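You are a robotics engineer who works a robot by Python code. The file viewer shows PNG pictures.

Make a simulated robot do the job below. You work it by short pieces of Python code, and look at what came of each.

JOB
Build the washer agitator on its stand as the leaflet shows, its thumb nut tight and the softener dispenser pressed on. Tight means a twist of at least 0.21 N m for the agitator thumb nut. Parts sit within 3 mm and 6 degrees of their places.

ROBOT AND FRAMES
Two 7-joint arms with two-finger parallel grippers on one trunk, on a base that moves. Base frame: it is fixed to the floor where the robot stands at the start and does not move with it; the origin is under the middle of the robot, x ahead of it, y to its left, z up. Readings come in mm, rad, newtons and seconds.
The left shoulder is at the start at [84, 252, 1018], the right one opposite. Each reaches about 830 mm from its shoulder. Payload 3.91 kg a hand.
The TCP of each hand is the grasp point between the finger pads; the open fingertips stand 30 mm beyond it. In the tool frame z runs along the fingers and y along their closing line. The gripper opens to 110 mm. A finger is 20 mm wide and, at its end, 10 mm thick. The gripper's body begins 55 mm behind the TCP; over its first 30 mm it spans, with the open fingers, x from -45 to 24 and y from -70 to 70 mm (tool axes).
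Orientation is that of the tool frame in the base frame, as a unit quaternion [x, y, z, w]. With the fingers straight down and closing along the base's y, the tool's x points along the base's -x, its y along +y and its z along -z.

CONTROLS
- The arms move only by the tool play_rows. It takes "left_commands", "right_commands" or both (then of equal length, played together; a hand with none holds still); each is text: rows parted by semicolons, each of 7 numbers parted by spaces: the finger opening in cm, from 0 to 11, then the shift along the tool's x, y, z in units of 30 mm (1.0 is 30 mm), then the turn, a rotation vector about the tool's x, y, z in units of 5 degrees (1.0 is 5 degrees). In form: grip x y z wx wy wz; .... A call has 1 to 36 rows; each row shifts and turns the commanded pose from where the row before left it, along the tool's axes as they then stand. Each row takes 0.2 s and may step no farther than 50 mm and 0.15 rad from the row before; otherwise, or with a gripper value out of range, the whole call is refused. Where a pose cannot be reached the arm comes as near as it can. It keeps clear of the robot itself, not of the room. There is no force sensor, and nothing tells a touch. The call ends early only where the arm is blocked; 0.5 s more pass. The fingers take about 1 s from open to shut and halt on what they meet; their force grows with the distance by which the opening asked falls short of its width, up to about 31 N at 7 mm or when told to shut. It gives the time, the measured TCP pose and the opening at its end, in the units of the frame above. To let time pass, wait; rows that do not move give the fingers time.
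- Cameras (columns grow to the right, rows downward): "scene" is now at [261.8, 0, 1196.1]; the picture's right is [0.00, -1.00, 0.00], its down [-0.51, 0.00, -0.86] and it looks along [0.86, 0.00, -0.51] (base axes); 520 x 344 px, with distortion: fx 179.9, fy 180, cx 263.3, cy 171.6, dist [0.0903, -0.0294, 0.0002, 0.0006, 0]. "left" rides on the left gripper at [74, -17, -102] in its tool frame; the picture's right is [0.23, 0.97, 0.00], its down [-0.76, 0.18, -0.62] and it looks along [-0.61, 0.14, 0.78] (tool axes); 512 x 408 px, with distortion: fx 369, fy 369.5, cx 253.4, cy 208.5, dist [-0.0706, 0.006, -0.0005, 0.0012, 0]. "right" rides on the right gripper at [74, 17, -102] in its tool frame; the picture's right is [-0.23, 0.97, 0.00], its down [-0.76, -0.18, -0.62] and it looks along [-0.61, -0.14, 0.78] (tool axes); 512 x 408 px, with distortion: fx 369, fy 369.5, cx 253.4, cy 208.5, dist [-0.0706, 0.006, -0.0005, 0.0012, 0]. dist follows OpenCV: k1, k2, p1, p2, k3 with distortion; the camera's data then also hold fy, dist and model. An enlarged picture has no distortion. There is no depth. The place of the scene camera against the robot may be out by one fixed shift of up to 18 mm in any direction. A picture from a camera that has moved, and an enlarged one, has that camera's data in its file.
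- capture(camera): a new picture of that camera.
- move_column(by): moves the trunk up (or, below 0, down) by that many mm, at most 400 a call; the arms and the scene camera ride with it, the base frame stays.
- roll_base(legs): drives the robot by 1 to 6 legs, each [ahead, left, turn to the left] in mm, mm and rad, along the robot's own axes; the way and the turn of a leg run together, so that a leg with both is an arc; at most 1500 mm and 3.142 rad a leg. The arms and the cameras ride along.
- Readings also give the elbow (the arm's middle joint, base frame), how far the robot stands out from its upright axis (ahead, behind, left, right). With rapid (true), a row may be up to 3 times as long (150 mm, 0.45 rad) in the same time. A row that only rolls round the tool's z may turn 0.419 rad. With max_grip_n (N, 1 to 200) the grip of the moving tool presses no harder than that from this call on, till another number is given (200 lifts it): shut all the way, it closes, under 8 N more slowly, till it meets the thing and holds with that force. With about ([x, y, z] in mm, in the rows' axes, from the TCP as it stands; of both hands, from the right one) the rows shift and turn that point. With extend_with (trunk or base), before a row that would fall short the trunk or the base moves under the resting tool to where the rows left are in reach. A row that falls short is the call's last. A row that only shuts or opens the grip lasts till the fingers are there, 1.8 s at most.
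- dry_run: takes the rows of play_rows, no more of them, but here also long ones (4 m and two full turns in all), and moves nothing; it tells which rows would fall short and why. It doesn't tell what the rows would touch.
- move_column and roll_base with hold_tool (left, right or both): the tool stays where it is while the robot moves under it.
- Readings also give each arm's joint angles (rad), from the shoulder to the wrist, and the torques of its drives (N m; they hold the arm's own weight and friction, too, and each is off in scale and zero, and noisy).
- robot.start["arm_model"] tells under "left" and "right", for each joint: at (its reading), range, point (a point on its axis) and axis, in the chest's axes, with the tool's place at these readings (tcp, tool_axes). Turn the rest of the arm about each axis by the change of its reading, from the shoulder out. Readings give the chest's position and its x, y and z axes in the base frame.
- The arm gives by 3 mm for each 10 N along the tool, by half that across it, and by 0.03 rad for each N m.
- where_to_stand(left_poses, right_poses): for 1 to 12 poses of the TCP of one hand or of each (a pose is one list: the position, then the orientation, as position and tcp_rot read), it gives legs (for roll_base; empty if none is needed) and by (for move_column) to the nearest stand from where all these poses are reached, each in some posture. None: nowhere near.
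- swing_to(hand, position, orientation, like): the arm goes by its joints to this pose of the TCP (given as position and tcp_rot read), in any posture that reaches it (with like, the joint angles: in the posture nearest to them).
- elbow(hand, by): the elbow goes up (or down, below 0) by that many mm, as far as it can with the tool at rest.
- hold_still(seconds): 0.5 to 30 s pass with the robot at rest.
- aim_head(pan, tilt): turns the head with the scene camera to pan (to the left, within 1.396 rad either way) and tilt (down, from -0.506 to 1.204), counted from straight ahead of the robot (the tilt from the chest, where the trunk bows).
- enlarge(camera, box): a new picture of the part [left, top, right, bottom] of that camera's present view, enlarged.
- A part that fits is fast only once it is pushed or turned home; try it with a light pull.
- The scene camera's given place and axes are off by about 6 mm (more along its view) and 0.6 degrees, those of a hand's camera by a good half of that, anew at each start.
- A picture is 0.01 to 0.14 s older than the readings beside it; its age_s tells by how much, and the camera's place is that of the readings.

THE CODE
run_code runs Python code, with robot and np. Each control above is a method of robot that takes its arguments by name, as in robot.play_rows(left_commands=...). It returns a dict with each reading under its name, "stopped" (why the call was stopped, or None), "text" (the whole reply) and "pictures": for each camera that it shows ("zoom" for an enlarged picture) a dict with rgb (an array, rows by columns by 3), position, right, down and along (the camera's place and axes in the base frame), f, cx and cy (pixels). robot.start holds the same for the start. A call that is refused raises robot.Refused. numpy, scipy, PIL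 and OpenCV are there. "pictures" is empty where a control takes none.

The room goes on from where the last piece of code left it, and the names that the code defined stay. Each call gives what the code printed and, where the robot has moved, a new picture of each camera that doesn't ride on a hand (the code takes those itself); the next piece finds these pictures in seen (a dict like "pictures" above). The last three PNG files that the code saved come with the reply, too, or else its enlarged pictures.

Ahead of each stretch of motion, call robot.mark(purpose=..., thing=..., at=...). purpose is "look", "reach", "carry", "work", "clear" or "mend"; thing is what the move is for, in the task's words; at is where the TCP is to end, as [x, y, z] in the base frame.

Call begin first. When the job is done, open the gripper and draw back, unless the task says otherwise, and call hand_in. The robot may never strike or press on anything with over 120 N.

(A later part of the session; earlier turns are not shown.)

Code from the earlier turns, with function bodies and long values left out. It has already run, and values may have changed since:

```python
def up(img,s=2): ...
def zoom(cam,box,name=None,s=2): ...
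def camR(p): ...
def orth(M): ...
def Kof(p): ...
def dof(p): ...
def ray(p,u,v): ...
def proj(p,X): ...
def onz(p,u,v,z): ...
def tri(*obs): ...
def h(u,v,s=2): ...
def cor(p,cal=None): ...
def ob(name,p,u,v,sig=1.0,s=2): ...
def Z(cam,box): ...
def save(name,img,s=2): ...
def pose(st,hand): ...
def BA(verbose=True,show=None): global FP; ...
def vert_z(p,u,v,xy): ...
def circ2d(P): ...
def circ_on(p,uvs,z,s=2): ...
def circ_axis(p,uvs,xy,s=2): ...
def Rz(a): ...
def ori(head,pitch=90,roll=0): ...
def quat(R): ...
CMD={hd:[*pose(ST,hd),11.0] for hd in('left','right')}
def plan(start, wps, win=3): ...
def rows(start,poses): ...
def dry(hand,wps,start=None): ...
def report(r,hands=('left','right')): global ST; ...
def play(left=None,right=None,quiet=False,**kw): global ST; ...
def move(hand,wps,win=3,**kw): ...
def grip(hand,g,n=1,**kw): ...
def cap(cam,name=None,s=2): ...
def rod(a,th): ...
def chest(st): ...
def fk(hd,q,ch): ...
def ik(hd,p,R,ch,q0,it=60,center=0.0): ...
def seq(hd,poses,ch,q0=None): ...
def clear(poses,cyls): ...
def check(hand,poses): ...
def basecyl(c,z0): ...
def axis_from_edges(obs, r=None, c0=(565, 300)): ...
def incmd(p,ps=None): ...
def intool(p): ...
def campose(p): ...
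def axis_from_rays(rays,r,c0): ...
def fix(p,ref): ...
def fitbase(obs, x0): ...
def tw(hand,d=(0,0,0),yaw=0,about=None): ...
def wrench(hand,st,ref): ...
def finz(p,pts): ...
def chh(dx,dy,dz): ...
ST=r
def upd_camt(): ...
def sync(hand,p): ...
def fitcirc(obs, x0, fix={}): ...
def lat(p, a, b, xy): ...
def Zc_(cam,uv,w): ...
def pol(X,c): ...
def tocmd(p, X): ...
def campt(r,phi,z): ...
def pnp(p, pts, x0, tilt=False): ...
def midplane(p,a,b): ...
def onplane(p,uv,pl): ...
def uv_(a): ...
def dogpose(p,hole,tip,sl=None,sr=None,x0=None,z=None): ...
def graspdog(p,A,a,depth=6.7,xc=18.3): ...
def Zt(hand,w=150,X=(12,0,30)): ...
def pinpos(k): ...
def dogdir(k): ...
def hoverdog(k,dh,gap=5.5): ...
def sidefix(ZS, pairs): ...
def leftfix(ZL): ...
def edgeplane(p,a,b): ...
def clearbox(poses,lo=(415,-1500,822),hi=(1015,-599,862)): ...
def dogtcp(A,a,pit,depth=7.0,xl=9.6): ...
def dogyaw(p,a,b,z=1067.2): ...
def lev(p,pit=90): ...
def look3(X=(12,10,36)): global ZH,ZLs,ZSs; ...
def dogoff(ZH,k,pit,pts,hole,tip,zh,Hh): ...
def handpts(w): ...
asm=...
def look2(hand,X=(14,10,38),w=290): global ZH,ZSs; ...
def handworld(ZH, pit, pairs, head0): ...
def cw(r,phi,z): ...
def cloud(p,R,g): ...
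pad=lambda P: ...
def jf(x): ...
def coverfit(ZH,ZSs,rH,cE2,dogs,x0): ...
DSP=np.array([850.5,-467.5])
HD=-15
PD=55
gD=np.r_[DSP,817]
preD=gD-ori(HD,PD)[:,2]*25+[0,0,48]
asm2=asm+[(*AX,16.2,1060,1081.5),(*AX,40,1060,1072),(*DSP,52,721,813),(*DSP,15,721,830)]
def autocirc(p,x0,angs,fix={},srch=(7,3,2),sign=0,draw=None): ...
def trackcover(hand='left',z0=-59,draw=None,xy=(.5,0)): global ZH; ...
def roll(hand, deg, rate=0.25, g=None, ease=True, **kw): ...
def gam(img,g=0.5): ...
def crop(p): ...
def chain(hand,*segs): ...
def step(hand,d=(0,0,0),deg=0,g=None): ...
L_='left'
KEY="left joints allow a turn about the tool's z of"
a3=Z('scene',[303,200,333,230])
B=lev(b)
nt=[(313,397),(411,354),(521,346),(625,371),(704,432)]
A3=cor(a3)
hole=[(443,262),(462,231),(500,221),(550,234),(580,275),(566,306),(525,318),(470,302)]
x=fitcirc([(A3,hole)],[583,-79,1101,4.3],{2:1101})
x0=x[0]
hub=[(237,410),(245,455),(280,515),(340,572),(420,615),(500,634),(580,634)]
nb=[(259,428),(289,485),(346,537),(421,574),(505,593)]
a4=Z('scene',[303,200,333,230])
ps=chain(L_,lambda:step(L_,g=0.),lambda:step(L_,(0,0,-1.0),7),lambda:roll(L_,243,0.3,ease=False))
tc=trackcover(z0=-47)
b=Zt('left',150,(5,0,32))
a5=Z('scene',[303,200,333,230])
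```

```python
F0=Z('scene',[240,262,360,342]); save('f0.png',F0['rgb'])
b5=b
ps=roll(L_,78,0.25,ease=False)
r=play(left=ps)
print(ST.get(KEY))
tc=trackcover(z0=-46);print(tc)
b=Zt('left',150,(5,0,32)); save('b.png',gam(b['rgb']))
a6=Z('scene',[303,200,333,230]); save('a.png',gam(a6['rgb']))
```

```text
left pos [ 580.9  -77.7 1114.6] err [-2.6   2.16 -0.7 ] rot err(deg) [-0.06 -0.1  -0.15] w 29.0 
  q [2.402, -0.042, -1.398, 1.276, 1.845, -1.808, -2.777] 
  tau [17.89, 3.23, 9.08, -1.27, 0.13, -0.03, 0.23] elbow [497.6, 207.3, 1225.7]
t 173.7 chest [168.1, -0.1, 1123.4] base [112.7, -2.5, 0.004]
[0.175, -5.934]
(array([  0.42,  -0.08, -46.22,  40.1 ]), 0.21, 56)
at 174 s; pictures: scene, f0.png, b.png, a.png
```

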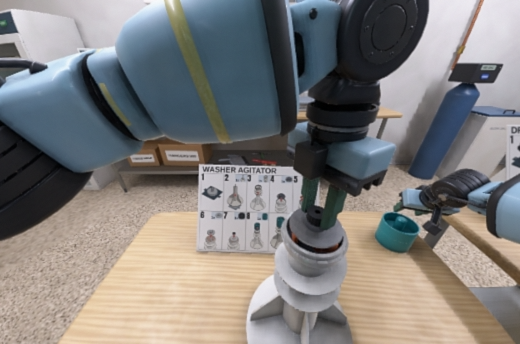

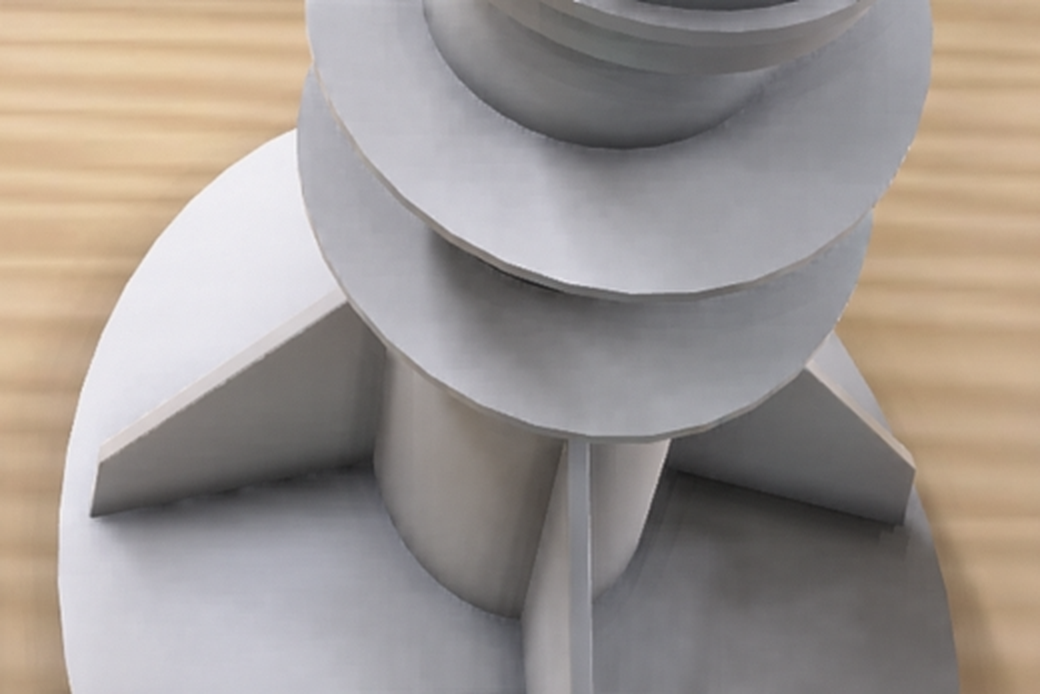

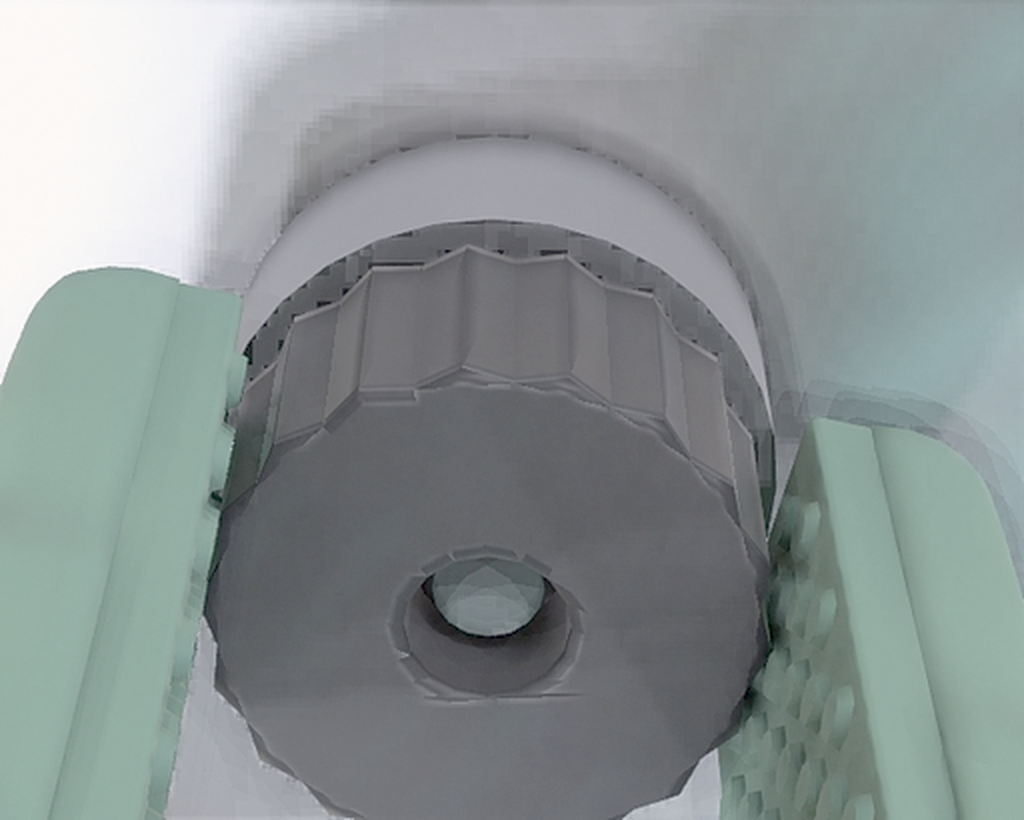

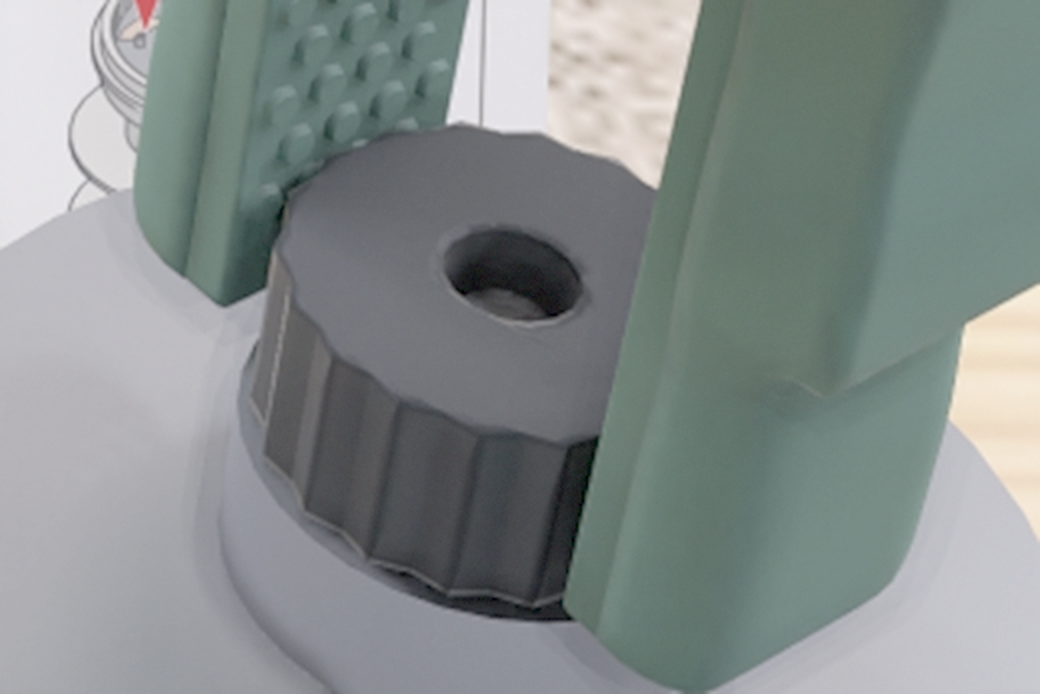

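```python
ps=chain(L_,lambda:step(L_,g=4.0),lambda:step(L_,(0,0,0.6),-8),lambda:roll(L_,-317,0.41,ease=False))
r=play(left=ps)
print(ST.get(KEY),trackcover(z0=-46.5))
r=play(left=step(L_,g=0.),max_grip_n=12)
REF=ST
b0=Zt('left',150,(5,0,32)); save('b0.png',gam(b0['rgb']))
ps=chain(L_,lambda:step(L_,(0,0,-.5),7),lambda:roll(L_,133,0.22,ease=False))
r=play(left=ps)
tc=trackcover(z0=-46);print(tc)
b=Zt('left',150,(5,0,32)); save('b.png',gam(b['rgb']))
F1=Z('scene',[240,262,360,342]); save('f1.png',F1['rgb'])
```

```text
left pos [ 583.9  -76.9 1119.2] err [0.4  2.96 3.3 ] rot err(deg) [ 0.08 -0.08  0.08] w 40.1 
  q [2.782, -0.082, -1.943, 1.269, 2.377, -1.454, 2.683] 
  tau [15.29, 5.15, 6.05, -4.52, -0.1, 0.06, 0.13] elbow [444.5, 197.6, 1323.7]
t 177.6 chest [167.0, 0.9, 1124.2] base [112.7, -2.5, 0.004]
[5.934, -0.349] (array([ -1.39,  -0.7 , -48.89,  40.1 ]), 0.26, 57)
left pos [ 584.1  -77.  1119.7] err [0.6  2.86 3.8 ] rot err(deg) [-0.   -0.16 -0.32] w 29.0 
  q [2.794, -0.087, -1.958, 1.267, 2.393, -1.447, 2.665] 
  tau [13.48, 4.89, 5.33, -4.38, -0.02, -0.06, 0.18] elbow [439.7, 197.6, 1326.9]
t 179.2 chest [167.1, 0.9, 1123.9] base [112.7, -2.5, 0.004]
left pos [ 582.6  -78.7 1116.9] err [-0.9   1.16  1.5 ] rot err(deg) [-0.2  -0.15 -0.34] w 28.6 
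  q [2.515, -0.033, -1.553, 1.269, 1.993, -1.696, 0.403] 
  tau [14.53, 2.62, 6.92, -1.75, -0.08, -0.18, 0.05] elbow [487.6, 213.4, 1256.6]
t 182.1 chest [167.8, 0.2, 1122.4] base [112.7, -2.5, 0.004]
(array([  0.81,  -0.42, -46.99,  40.1 ]), 0.37, 65)
at 182 s; pictures: scene, b0.png, b.png, f1.png
```

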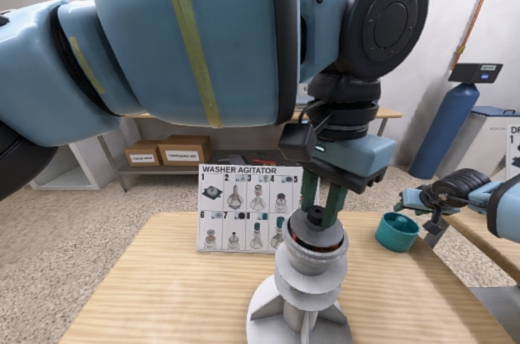

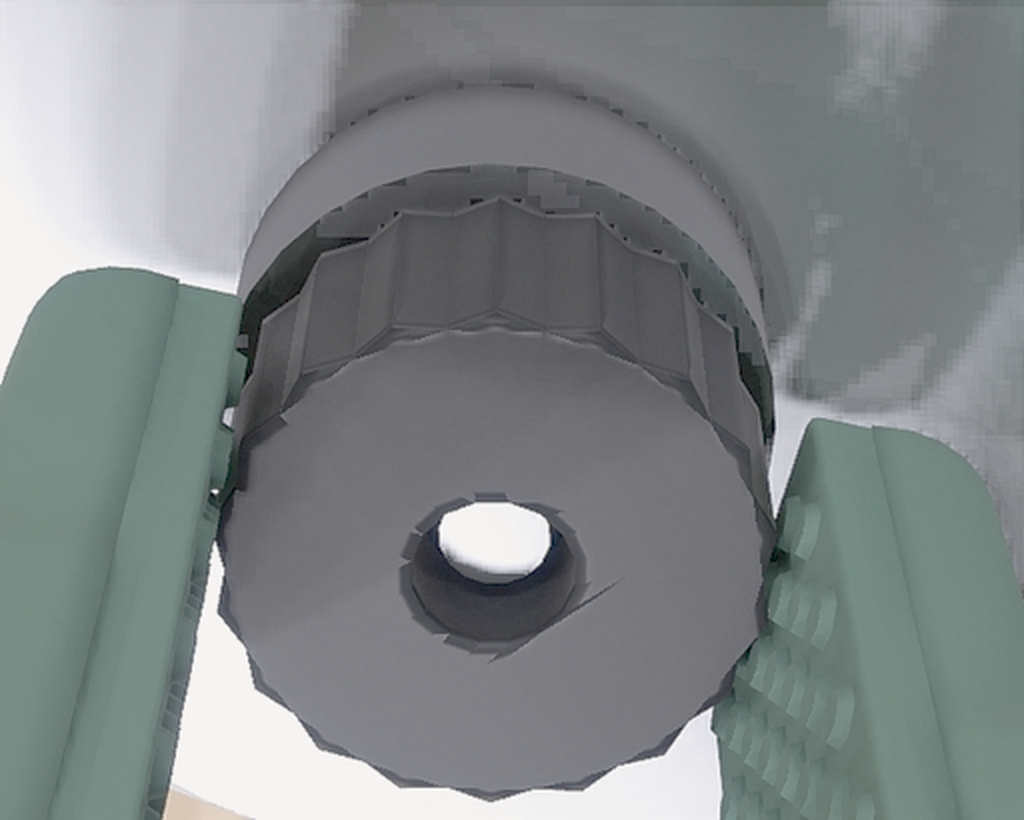

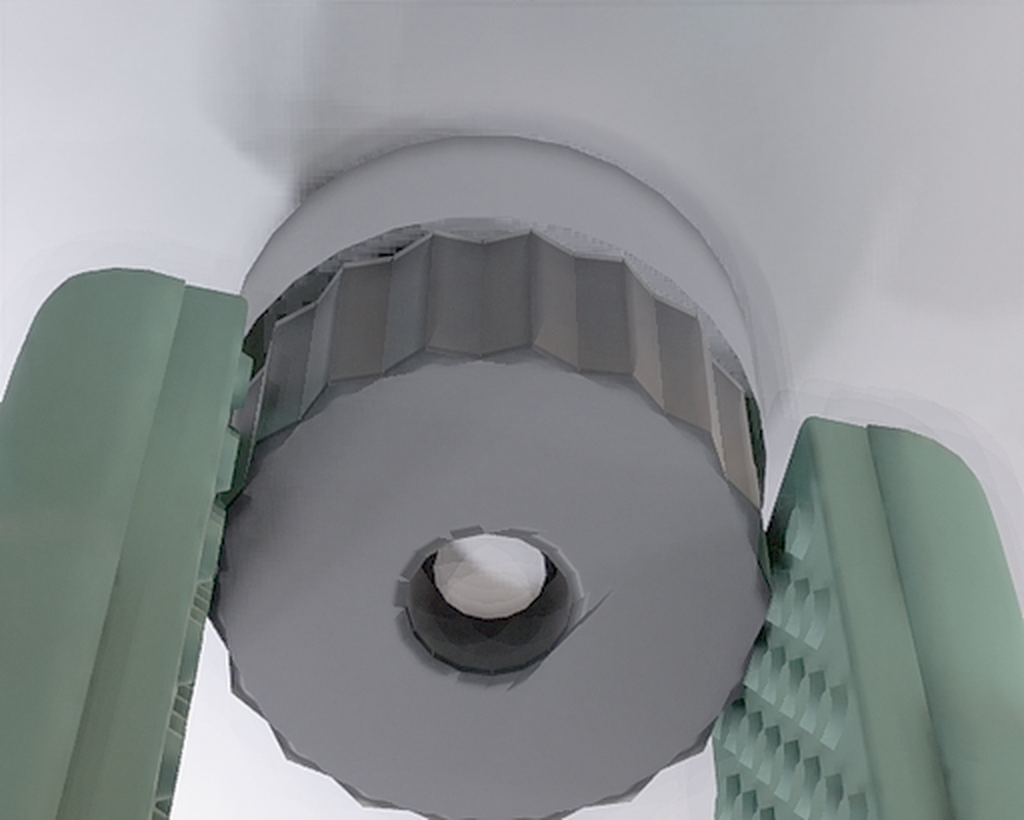

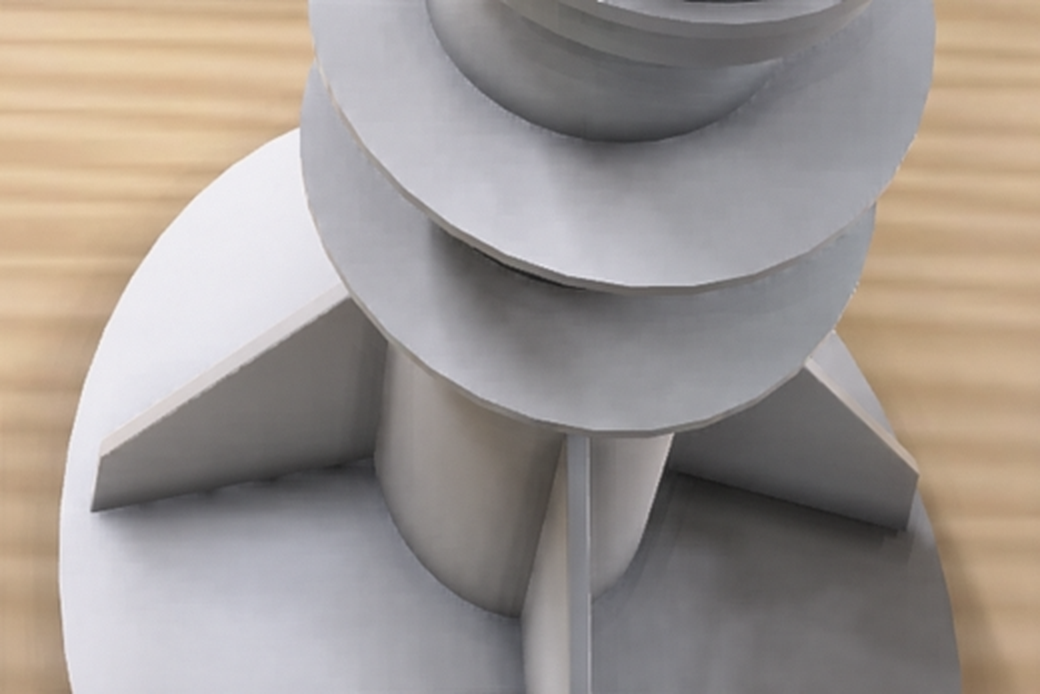

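```python
ps=chain(L_,lambda:step(L_),lambda:roll(L_,20,0.09,ease=False))
r=play(left=ps,max_grip_n=22)
b1=b
b=Zt('left',150,(5,0,32)); save('b.png',gam(b['rgb']))
F1=Z('scene',[240,262,360,342]); save('f1.png',F1['rgb'])
```

```text
left pos [ 583.   -78.8 1116.8] err [-0.5   1.06  1.4 ] rot err(deg) [-0.25  0.04  0.25] w 28.3 
  q [2.491, -0.035, -1.525, 1.264, 1.965, -1.717, 0.07] 
  tau [15.46, 3.17, 6.67, -1.81, -0.44, 0.09, -0.13] elbow [488.7, 212.7, 1248.3]
t 183.5 chest [166.3, 0.3, 1122.7] base [112.6, -2.5, 0.004]
at 183 s; pictures: scene, b.png, f1.png
```

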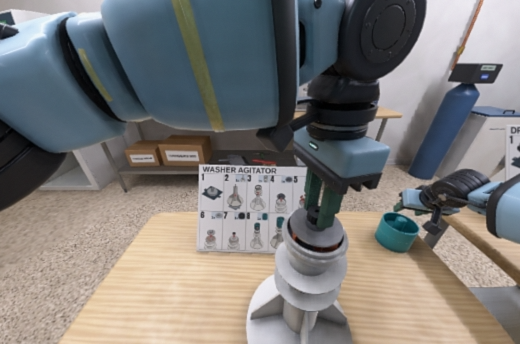

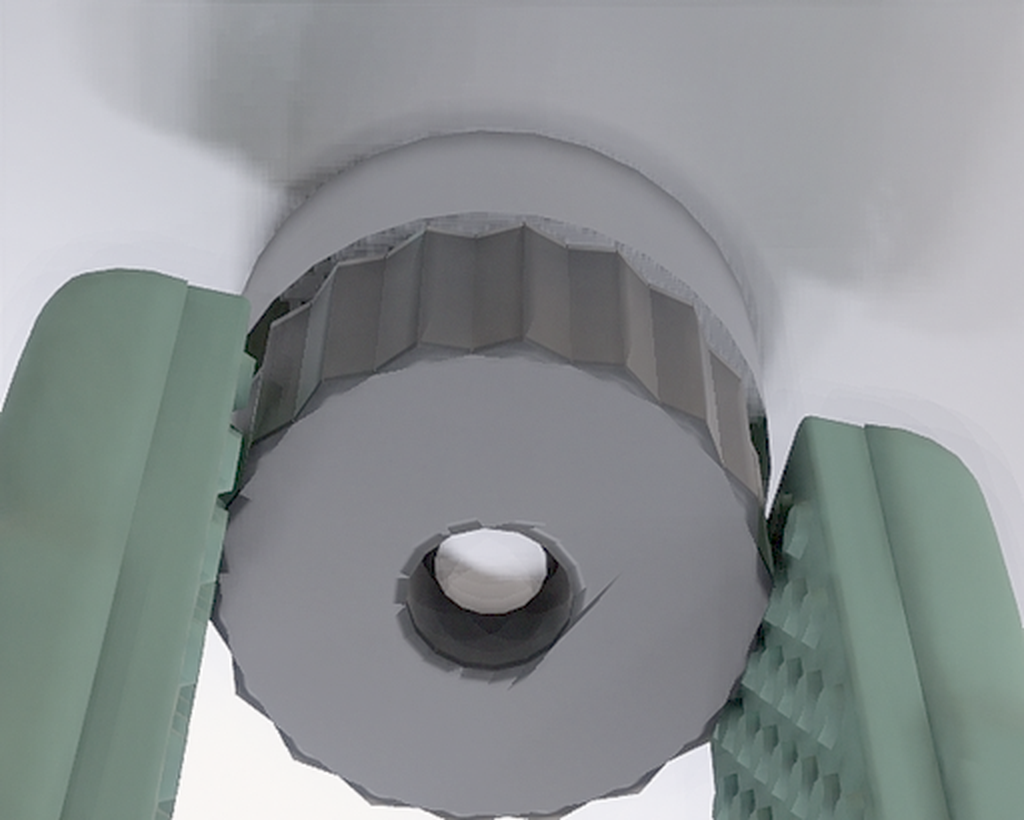

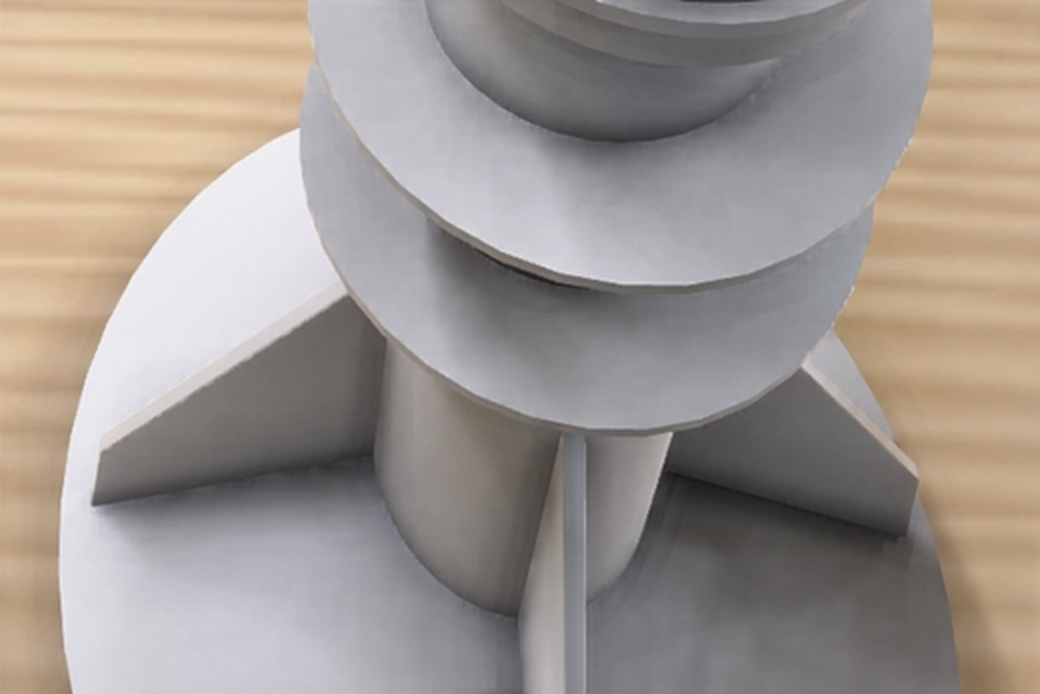

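```python
r=play(left=roll(L_,7,0.07,ease=False))
b2=b
b=Zt('left',150,(5,0,32)); save('b.png',gam(b['rgb']))
F2=Z('scene',[240,262,360,342]); save('f1.png',F2['rgb'])
print(trackcover(z0=-47,draw='tc.png'))
```

```text
left pos [ 583.1  -79.2 1116.8] err [-0.4   0.66  1.4 ] rot err(deg) [-0.03  0.32  0.55] w 28.5 
  q [2.477, -0.038, -1.508, 1.258, 1.951, -1.735, -0.045] 
  tau [15.59, 3.46, 5.99, -1.88, -0.51, -0.31, -0.12] elbow [488.0, 209.1, 1244.1]
t 184.1 chest [166.4, 0.0, 1122.7] base [112.7, -2.5, 0.004]
(array([  0.18,  -0.07, -46.92,  40.1 ]), 0.37, 63)
at 184 s; pictures: scene, b.png, f1.png, tc.png
```

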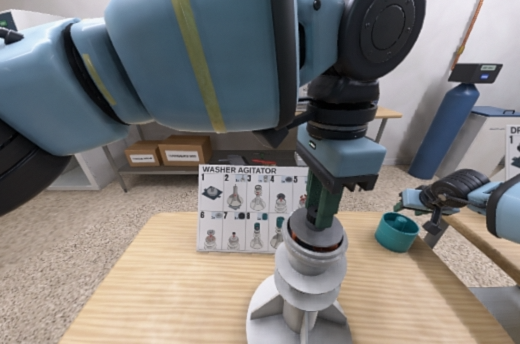

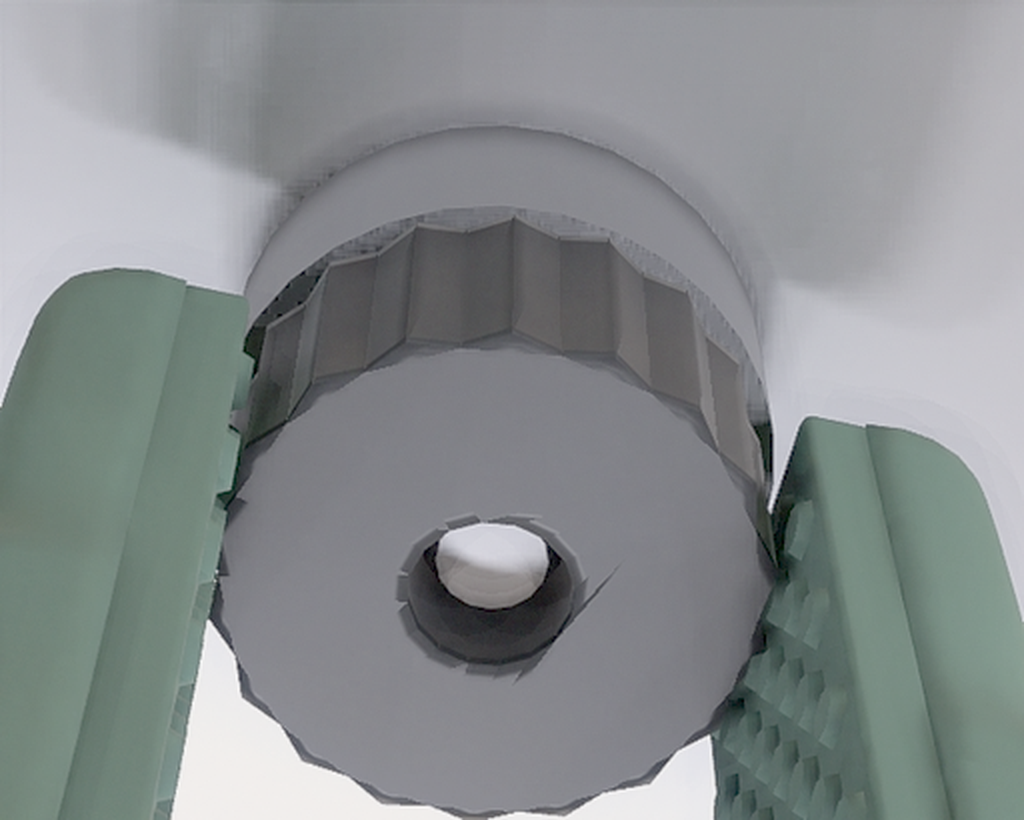

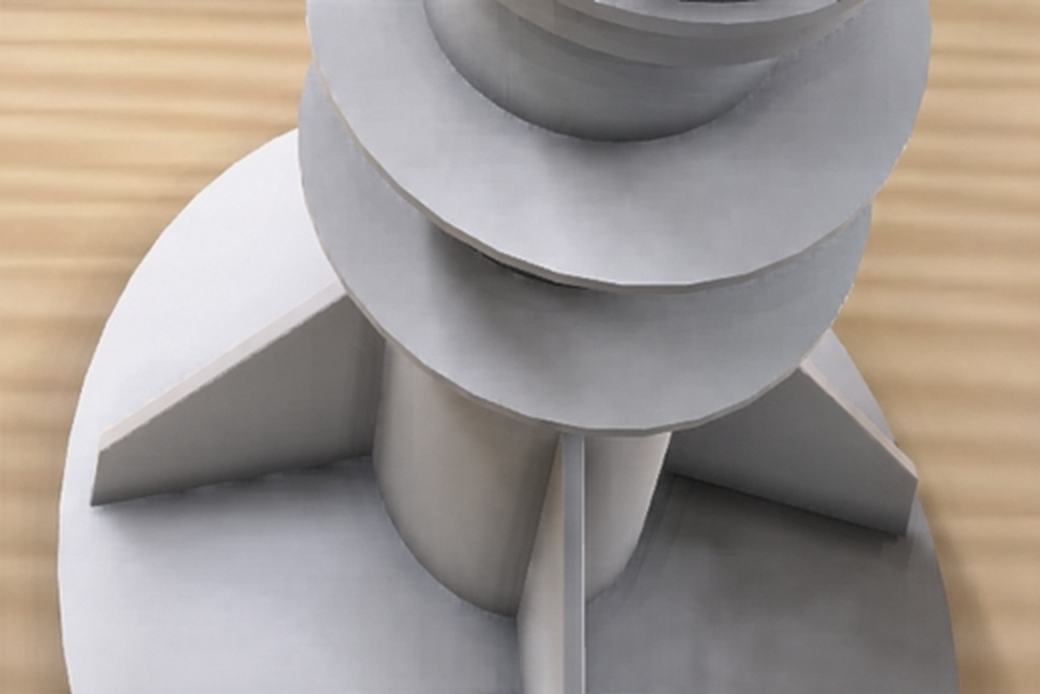

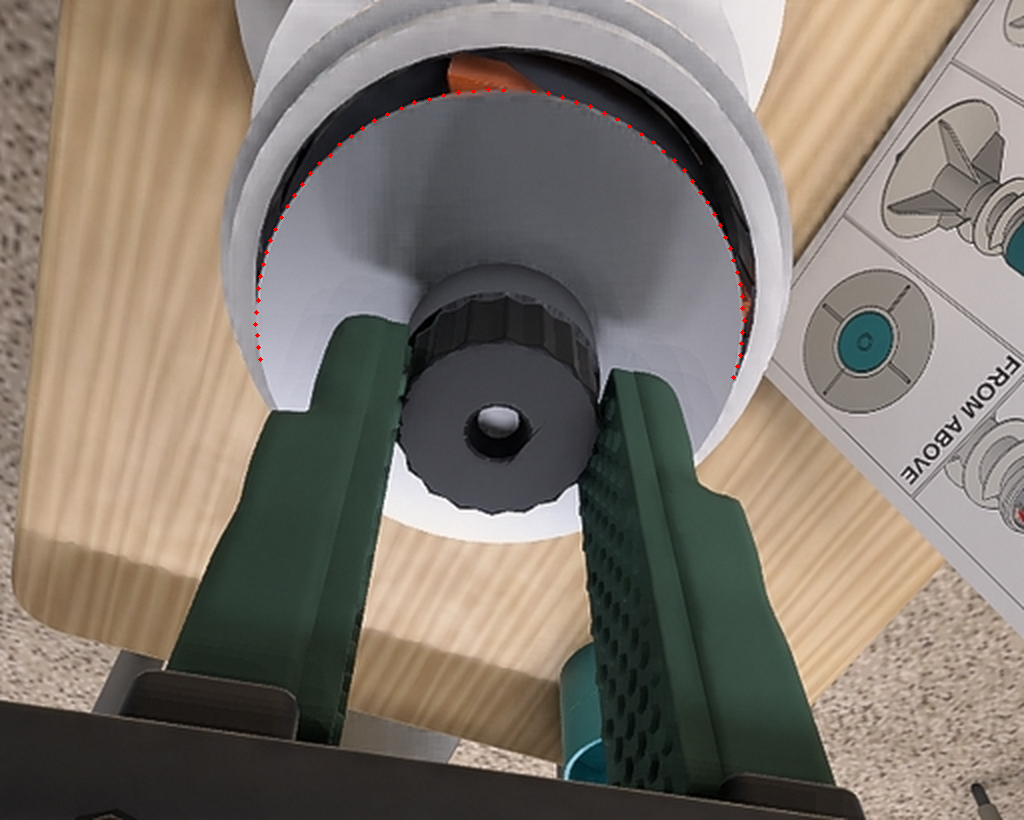

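```python
R16=cap('right'); save('r16.png',R16['rgb'])
print(DSP,gD,preD,HD,PD)
```

```text
[ 850.5 -467.5] [ 850.5 -467.5  817. ] [ 836.65 -463.79  885.48] -15 55
at 184 s; pictures: r16.png
```

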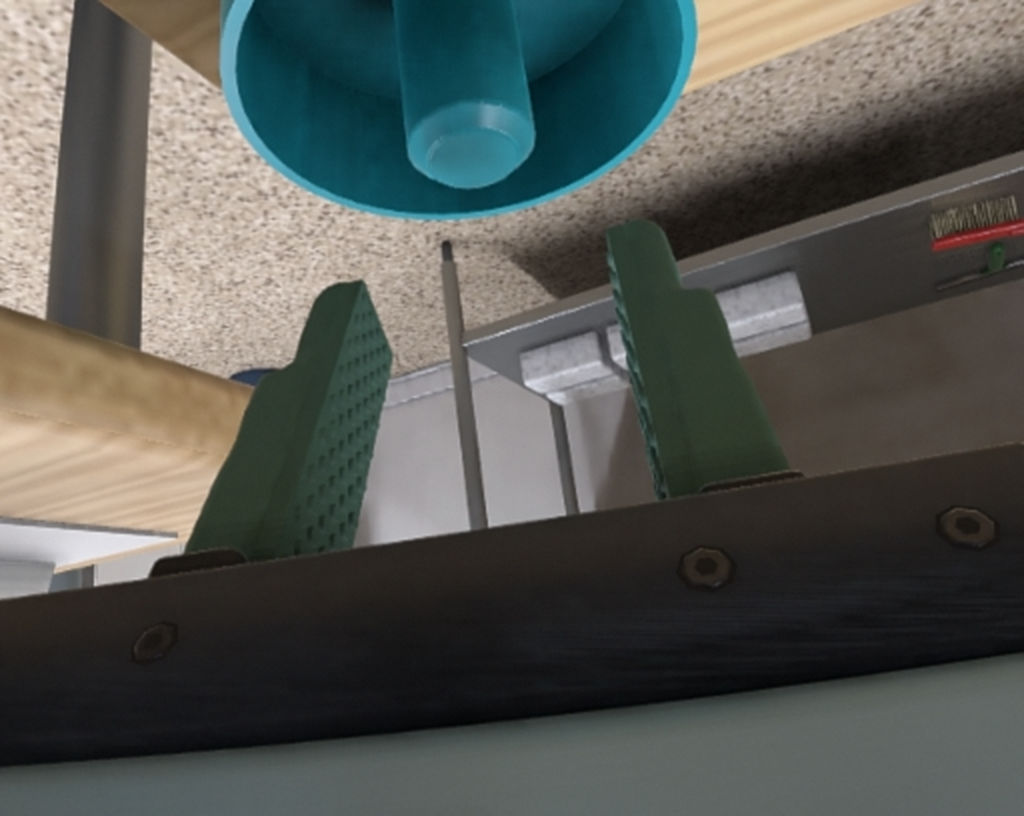

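```python
ZR=Zc_('right',(232,70),260); save('zr.png',gam(ZR['rgb'],.8))
C=cor(ZR)
hd=HD
angs=np.arange(-100,101,4)+hd
print('rim free z',autocirc(C,[*DSP,813,51.7],angs,{3:51.7},sign=0,draw='zr2.png'))
print('rim fix z',autocirc(C,[*DSP,813,51.7],angs,{2:813},sign=0))
ZD=Z('scene',[366,200,426,256]); save('zd.png',ZD['rgb'])
print(campose(ZR)[0],CMD['right'][0])
```

```text
rim free z (array([ 849.65, -465.76,  812.6 ,   51.7 ]), 0.41, 34)
rim fix z (array([ 849.52, -467.07,  813.  ,   50.13]), 0.19, 44)
[ 838.75 -464.95  883.51] [ 836.65 -463.79  885.48]
at 184 s; pictures: zr.png, zr2.png, zd.png
```

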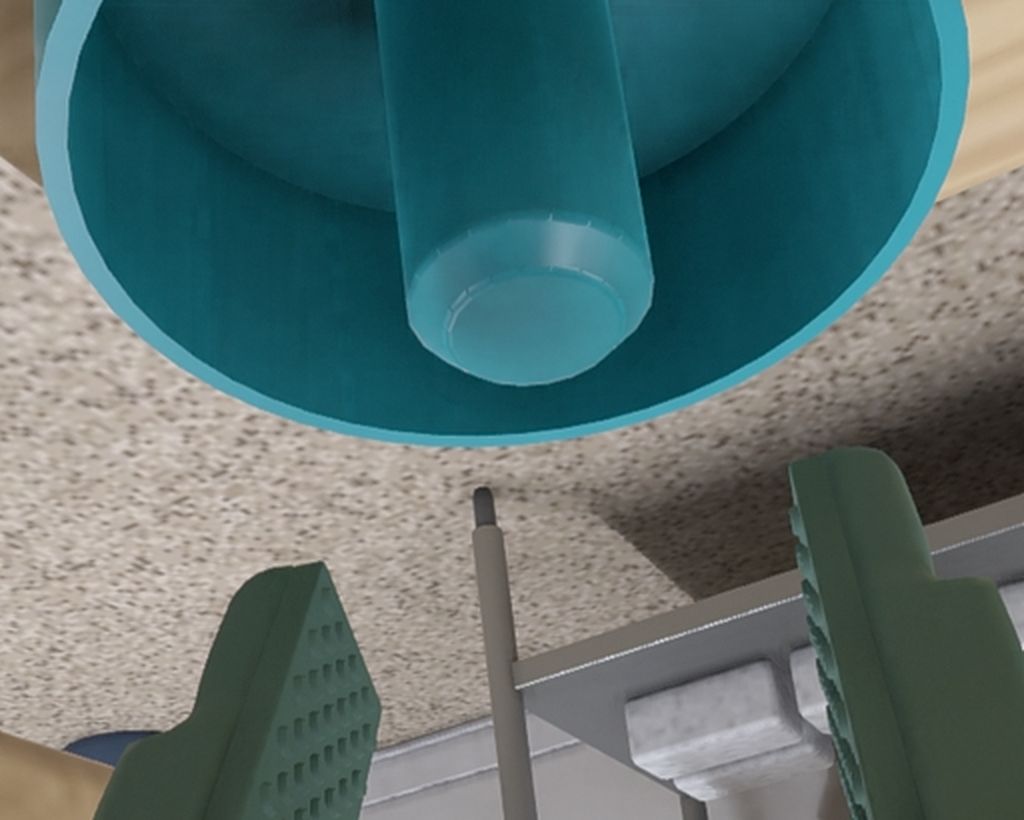

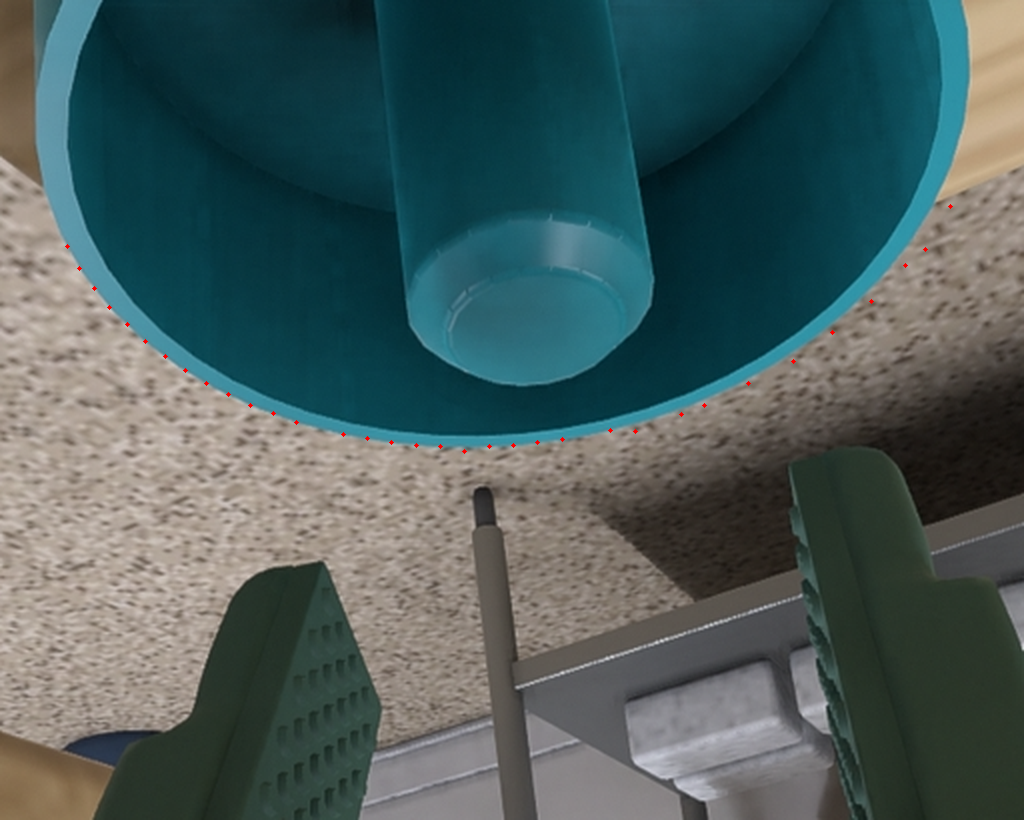

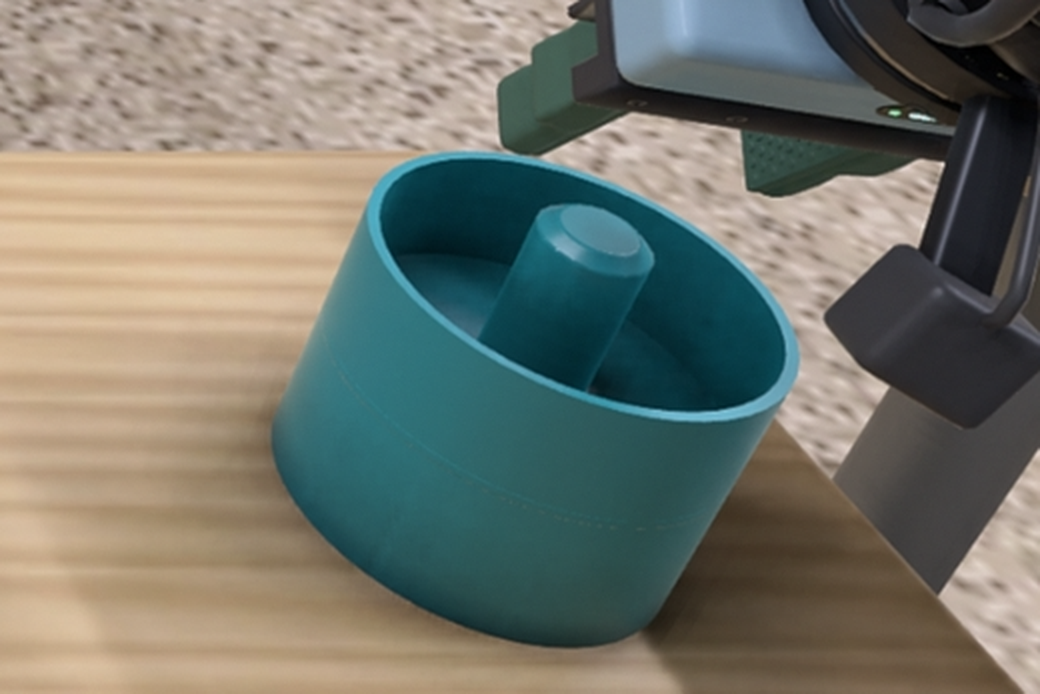

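```python
Dz=cor(ZD)
ro=[(47,30),(36,110),(47,200),(100,293),(200,378),(330,431),(470,447),(620,429),(760,374),(880,283),(945,180),(969,80),(963,15)]
so=[(366,218),(378,185),(420,157),(480,152),(560,167),(650,205),(740,265),(788,325),(800,365),(780,402),(720,421),(640,419),(560,393),(470,345),(395,280)]
print('rim joint',fitcirc([(C,ro),(Dz,so)],[*DSP,813,51.7]))
print('rim hand r',fitcirc([(C,ro)],[*DSP,813,51.7],{3:51.7}),fitcirc([(C,ro)],[*DSP,813,51.7],{3:51}))
print('rim scene',fitcirc([(Dz,so)],[*DSP,813,51.7],{2:813}))
pt=[(448,330),(470,295),(530,270),(590,275),(626,310),(600,358),(530,384),(470,368)]
pc=[(408,310),(425,262),(480,224),(550,212),(620,232),(652,280)]
st=[(559,220),(580,205),(620,218),(641,245),(620,256),(580,244)]
print('top',fitcirc([(C,pt),(Dz,st)],[*DSP,829,10]))
x=fitcirc([(C,ro),(Dz,so)],[*DSP,813,51.7])[0]
print('top',fitcirc([(C,pt)],[*DSP,829,10],{0:x[0],1:x[1]}),'chamfer',fitcirc([(C,pc)],[*DSP,825,13],{0:x[0],1:x[1]}))
sb=[(272,440),(285,490),(335,553),(420,607),(520,641),(590,646),(640,630)]
print('bottom',fitcirc([(Dz,sb)],[*DSP,721,51.7],{0:x[0],1:x[1]}),fitcirc([(Dz,sb)],[*DSP,721,51.7],{2:720.6}))
sm=[(335,370),(400,437),(500,495),(600,523),(690,524)]
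print('seam',fitcirc([(Dz,sm)],[*DSP,770,51.7],{0:x[0],1:x[1],3:x[3]}))
print(tocmd(ZR,[x[0],x[1],817]))
```

```text
rim joint (array([ 850.51, -467.57,  811.97,   50.77]), 1.49)
rim hand r (array([ 853.22, -468.64,  809.65,   51.7 ]), 0.86) (array([ 851.54, -467.91,  811.22,   51.  ]), 0.86)
rim scene (array([ 848.79, -467.02,  813.  ,   51.28]), 0.64)
top (array([ 847.36, -465.75,  832.27,    9.56]), 0.6)
top (array([ 850.51, -467.57,  829.57,    9.79]), 1.34) chamfer (array([ 850.51, -467.57,  825.74,   13.51]), 0.51)
bottom (array([ 850.51, -467.57,  720.48,   51.4 ]), 1.06) (array([ 849.79, -467.66,  720.6 ,   51.13]), 0.81)
seam (array([ 850.51, -467.57,  769.95,   50.77]), 1.62)
[ 848.35 -466.72  818.97]
at 184 s; pictures: none, as the robot has not moved
```

```python
print(asm,asm2)
cl=CMD['left'];hl=np.degrees(np.arctan2(-cl[1][1,0],-cl[1][0,0]));print(hl)
l0=[(cl[0],cl[1],4.5)]
pl=plan(l0[0],[(cl[0]+[0,0,32],None,None,14),((579,10,1160),ori(-83,66),None,32),((571,117,1119),ori(-87,35),None,32)],3)
print(len(pl),clear(pl,[(583,-78.7,52,700,1072),(583,-78.7,16,1070,1099),(583,-78.7,68,700,1030)]))
check('left',l0+pl)
gD=np.array([848.4,-466.7,815.])
cr=CMD['right']
pr=plan(cr,[(gD+[-2,.5,28],None,4.2,14),(gD,None,4.2,9)],3)
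print(len(pr),clearbox(pr))
check('right',pr)
# carry plan test
for hh in (10,20,30):
    print(hh);seq('right',[(gD+[0,0,60],ori(HD,PD)),((740,-330,1130),ori(0,PD)),((583.5,-78.2,1205),ori(hh,PD)),((583.5,-78.2,1140),ori(hh,PD))],chest(ST))
```

```text
[(np.float64(583.0), np.float64(-78.7), 121, 749, 757), (np.float64(583.0), np.float64(-78.7), 51, 1033, 1059), (np.float64(583.0), np.float64(-78.7), 41, 1040, 1068.5), (np.float64(583.0), np.float64(-78.7), 62, 905, 1016), (np.float64(583.0), np.float64(-78.7), 4, 1040, 1092), (np.float64(583.0), np.float64(-78.7), 110.0, 749, 787), (np.float64(583.0), np.float64(-78.7), 104.71428571428571, 749, 794), (np.float64(583.0), np.float64(-78.7), 99.42857142857143, 749, 801), (np.float64(583.0), np.float64(-78.7), 94.14285714285714, 749, 808), (np.float64(583.0), np.float64(-78.7), 88.85714285714286, 749, 815), (np.float64(583.0), np.float64(-78.7), 83.57142857142857, 749, 822), (np.float64(583.0), np.float64(-78.7), 78.28571428571428, 749, 829), (np.float64(583.0), np.float64(-78.7), 73.0, 749, 836), (np.float64(583.0), np.float64(-78.7), 67.71428571428572, 749, 843), (np.float64(583.0), np.float64(-78.7), 62.42857142857143, 749, 850), (np.float64(583.0), np.float64(-78.7), 57.142857142857146, 749, 857), (np.float64(583.0), np.float64(-78.7), 51.857142857142854, 749, 864), (np.float64(583.0), np.float64(-78.7), 46.57142857142857, 749, 871), (np.float64(583.0), np.float64(-78.7), 41.28571428571429, 749, 878), (np.float64(583.0), np.float64(-78.7), 36.0, 749, 885), (np.float64(583.0), np.float64(-78.7), 36, 749, 1040)] [(np.float64(583.0), np.float64(-78.7), 121, 749, 757), (np.float64(583.0), np.float64(-78.7), 51, 1033, 1059), (np.float64(583.0), np.float64(-78.7), 41, 1040, 1068.5), (np.float64(583.0), np.float64(-78.7), 62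, 905, 1016), (np.float64(583.0), np.float64(-78.7), 4, 1040, 1092), (np.float64(583.0), np.float64(-78.7), 110.0, 749, 787), (np.float64(583.0), np.float64(-78.7), 104.71428571428571, 749, 794), (np.float64(583.0), np.float64(-78.7), 99.42857142857143, 749, 801), (np.float64(583.0), np.float64(-78.7), 94.14285714285714, 749, 808), (np.float64(583.0), np.float64(-78.7), 88.85714285714286, 749, 815), (np.float64(583.0), np.float64(-78.7), 83.57142857142857, 749, 822), (np.float64(583.0), np.float64(-78.7), 78.28571428571428, 749, 829), (np.float64(583.0), np.float64(-78.7), 73.0, 749, 836), (np.float64(583.0), np.float64(-78.7), 67.71428571428572, 749, 843), (np.float64(583.0), np.float64(-78.7), 62.42857142857143, 749, 850), (np.float64(583.0), np.float64(-78.7), 57.142857142857146, 749, 857), (np.float64(583.0), np.float64(-78.7), 51.857142857142854, 749, 864), (np.float64(583.0), np.float64(-78.7), 46.57142857142857, 749, 871), (np.float64(583.0), np.float64(-78.7), 41.28571428571429, 749, 878), (np.float64(583.0), np.float64(-78.7), 36.0, 749, 885), (np.float64(583.0), np.float64(-78.7), 36, 749, 1040), (np.float64(583.0), np.float64(-78.7), 16.2, 1060, 1081.5), (np.float64(583.0), np.float64(-78.7), 40, 1060, 1072), (np.float64(850.5), np.float64(-467.5), 52, 721, 813), (np.float64(850.5), np.float64(-467.5), 15, 721, 830)]
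-79.99999999999987
12 [6, 6, 13, 22, 31, 49, 65, 72, 85, 102, 116, 121]
model: worst err 0.0 margins [0.31 0.32 0.32 0.31 0.35 0.43 0.48 0.54 0.63 0.61 0.55 0.52 0.51] q [ 1.99  0.95 -1.1   2.    2.12 -1.08 -0.47] elbow [ 400.53  506.7  1109.46]
every row is in reach
9 [95, 91, 85, 81, 77, 74, 71, 69, 69]
model: worst err 0.0 margins [0.53 0.52 0.51 0.49 0.48 0.47 0.47 0.46 0.46] q [ 1.9   0.72 -1.76  0.86 -1.82  0.72 -2.54] elbow [ 448.36 -449.23 1061.7 ]
every row is in reach
10
[ 848. -467.  875.] err 0.0 worst 0.0 margin 0.47 [ 2.02  0.77 -1.76  0.96 -1.81  0.82 -2.53] elb [ 442. -463. 1093.]
[ 740. -330. 1130.] err 0.0 worst 0.0 margin 0.55 [ 2.42  0.93 -1.54  1.62 -1.74  1.4  -2.44] elb [ 393. -501. 1189.]
[ 584.  -78. 1205.] err 0.0 worst 0.0 margin 0.36 [ 2.6   0.51 -1.37  1.93 -1.56  1.65 -1.87] elb [ 443. -391. 1271.]
[ 584.  -78. 1140.] err 0.0 worst 0.0 margin 0.43 [ 2.51  0.55 -1.44  2.07 -1.67  1.58 -1.78] elb [ 453. -401. 1244.]
20
[ 848. -467.  875.] err 0.0 worst 0.0 margin 0.47 [ 2.02  0.77 -1.76  0.96 -1.81  0.82 -2.53] elb [ 442. -463. 1093.]
[ 740. -330. 1130.] err 0.0 worst 0.0 margin 0.55 [ 2.42  0.93 -1.54  1.62 -1.74  1.4  -2.44] elb [ 393. -501. 1189.]
[ 584.  -78. 1205.] err 0.0 worst 0.0 margin 0.41 [ 2.55  0.56 -1.32  1.95 -1.54  1.59 -2.05] elb [ 444. -404. 1257.]
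[ 584.  -78. 1140.] err 0.0 worst 0.0 margin 0.43 [ 2.45  0.6  -1.38  2.09 -1.66  1.52 -1.97] elb [ 452. -415. 1227.]
30
[ 848. -467.  875.] err 0.0 worst 0.0 margin 0.47 [ 2.02  0.77 -1.76  0.96 -1.81  0.82 -2.53] elb [ 442. -463. 1093.]
[ 740. -330. 1130.] err 0.0 worst 0.0 margin 0.55 [ 2.42  0.93 -1.54  1.62 -1.74  1.4  -2.44] elb [ 393. -501. 1189.]
[ 584.  -78. 1205.] err 0.0 worst 0.0 margin 0.46 [ 2.51  0.59 -1.28  1.94 -1.5   1.54 -2.24] elb [ 444. -415. 1245.]
[ 584.  -78. 1140.] err 0.0 worst 0.0 margin 0.43 [ 2.4   0.64 -1.33  2.08 -1.63  1.46 -2.17] elb [ 451. -427. 1211.]
at 184 s; pictures: scene
```

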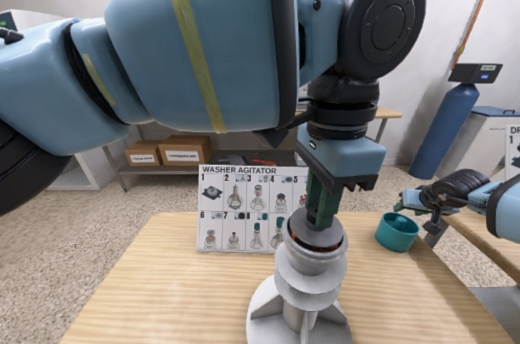

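```python
robot.mark(purpose='clear',thing='agitator thumb nut',at=[571,117,1119])
r=play(left=l0+pl,max_grip_n=200)
robot.mark(purpose='reach',thing='softener dispenser',at=[850,-467,813])
r=play(right=pr,max_grip_n=200)
OB0=Z('left',[160,70,320,198]); save('ob.png',OB0['rgb'][::-1,::-1])
R17=cap('right'); R17['cmd']=list(CMD['right']); save('r17.png',R17['rgb'])
ZD2=Z('scene',[366,200,426,256]); save('zd.png',ZD2['rgb'])
```

```text
left pos [ 571.4  120.  1122.8] err [0.4 3.  3.8] rot err(deg) [-0.19 -0.14 -0.28] w 44.3 
  q [1.962, 0.949, -1.075, 2.004, 2.112, -1.093, -0.476] 
  tau [13.09, -0.12, 7.89, 0.11, 0.23, 0.82, 0.22] elbow [397.5, 508.3, 1107.8]
t 187.4 chest [166.4, 0.1, 1127.3] base [112.7, -2.5, 0.004]
right pos [ 849.5 -463.8  815.4] err [1.1 2.9 0.4] rot err(deg) [ 0.1  -0.13  0.09] w 43.0 
  q [1.923, 0.705, -1.841, 0.852, -1.766, 0.682, -2.532] 
  tau [14.58, 1.78, 4.13, -0.85, -0.06, -0.5, 0.03] elbow [453.6, -443.4, 1072.5]
t 189.5 chest [166.5, 0.2, 1127.3] base [112.7, -2.5, 0.004]
at 190 s; pictures: scene, ob.png, r17.png, zd.png
```

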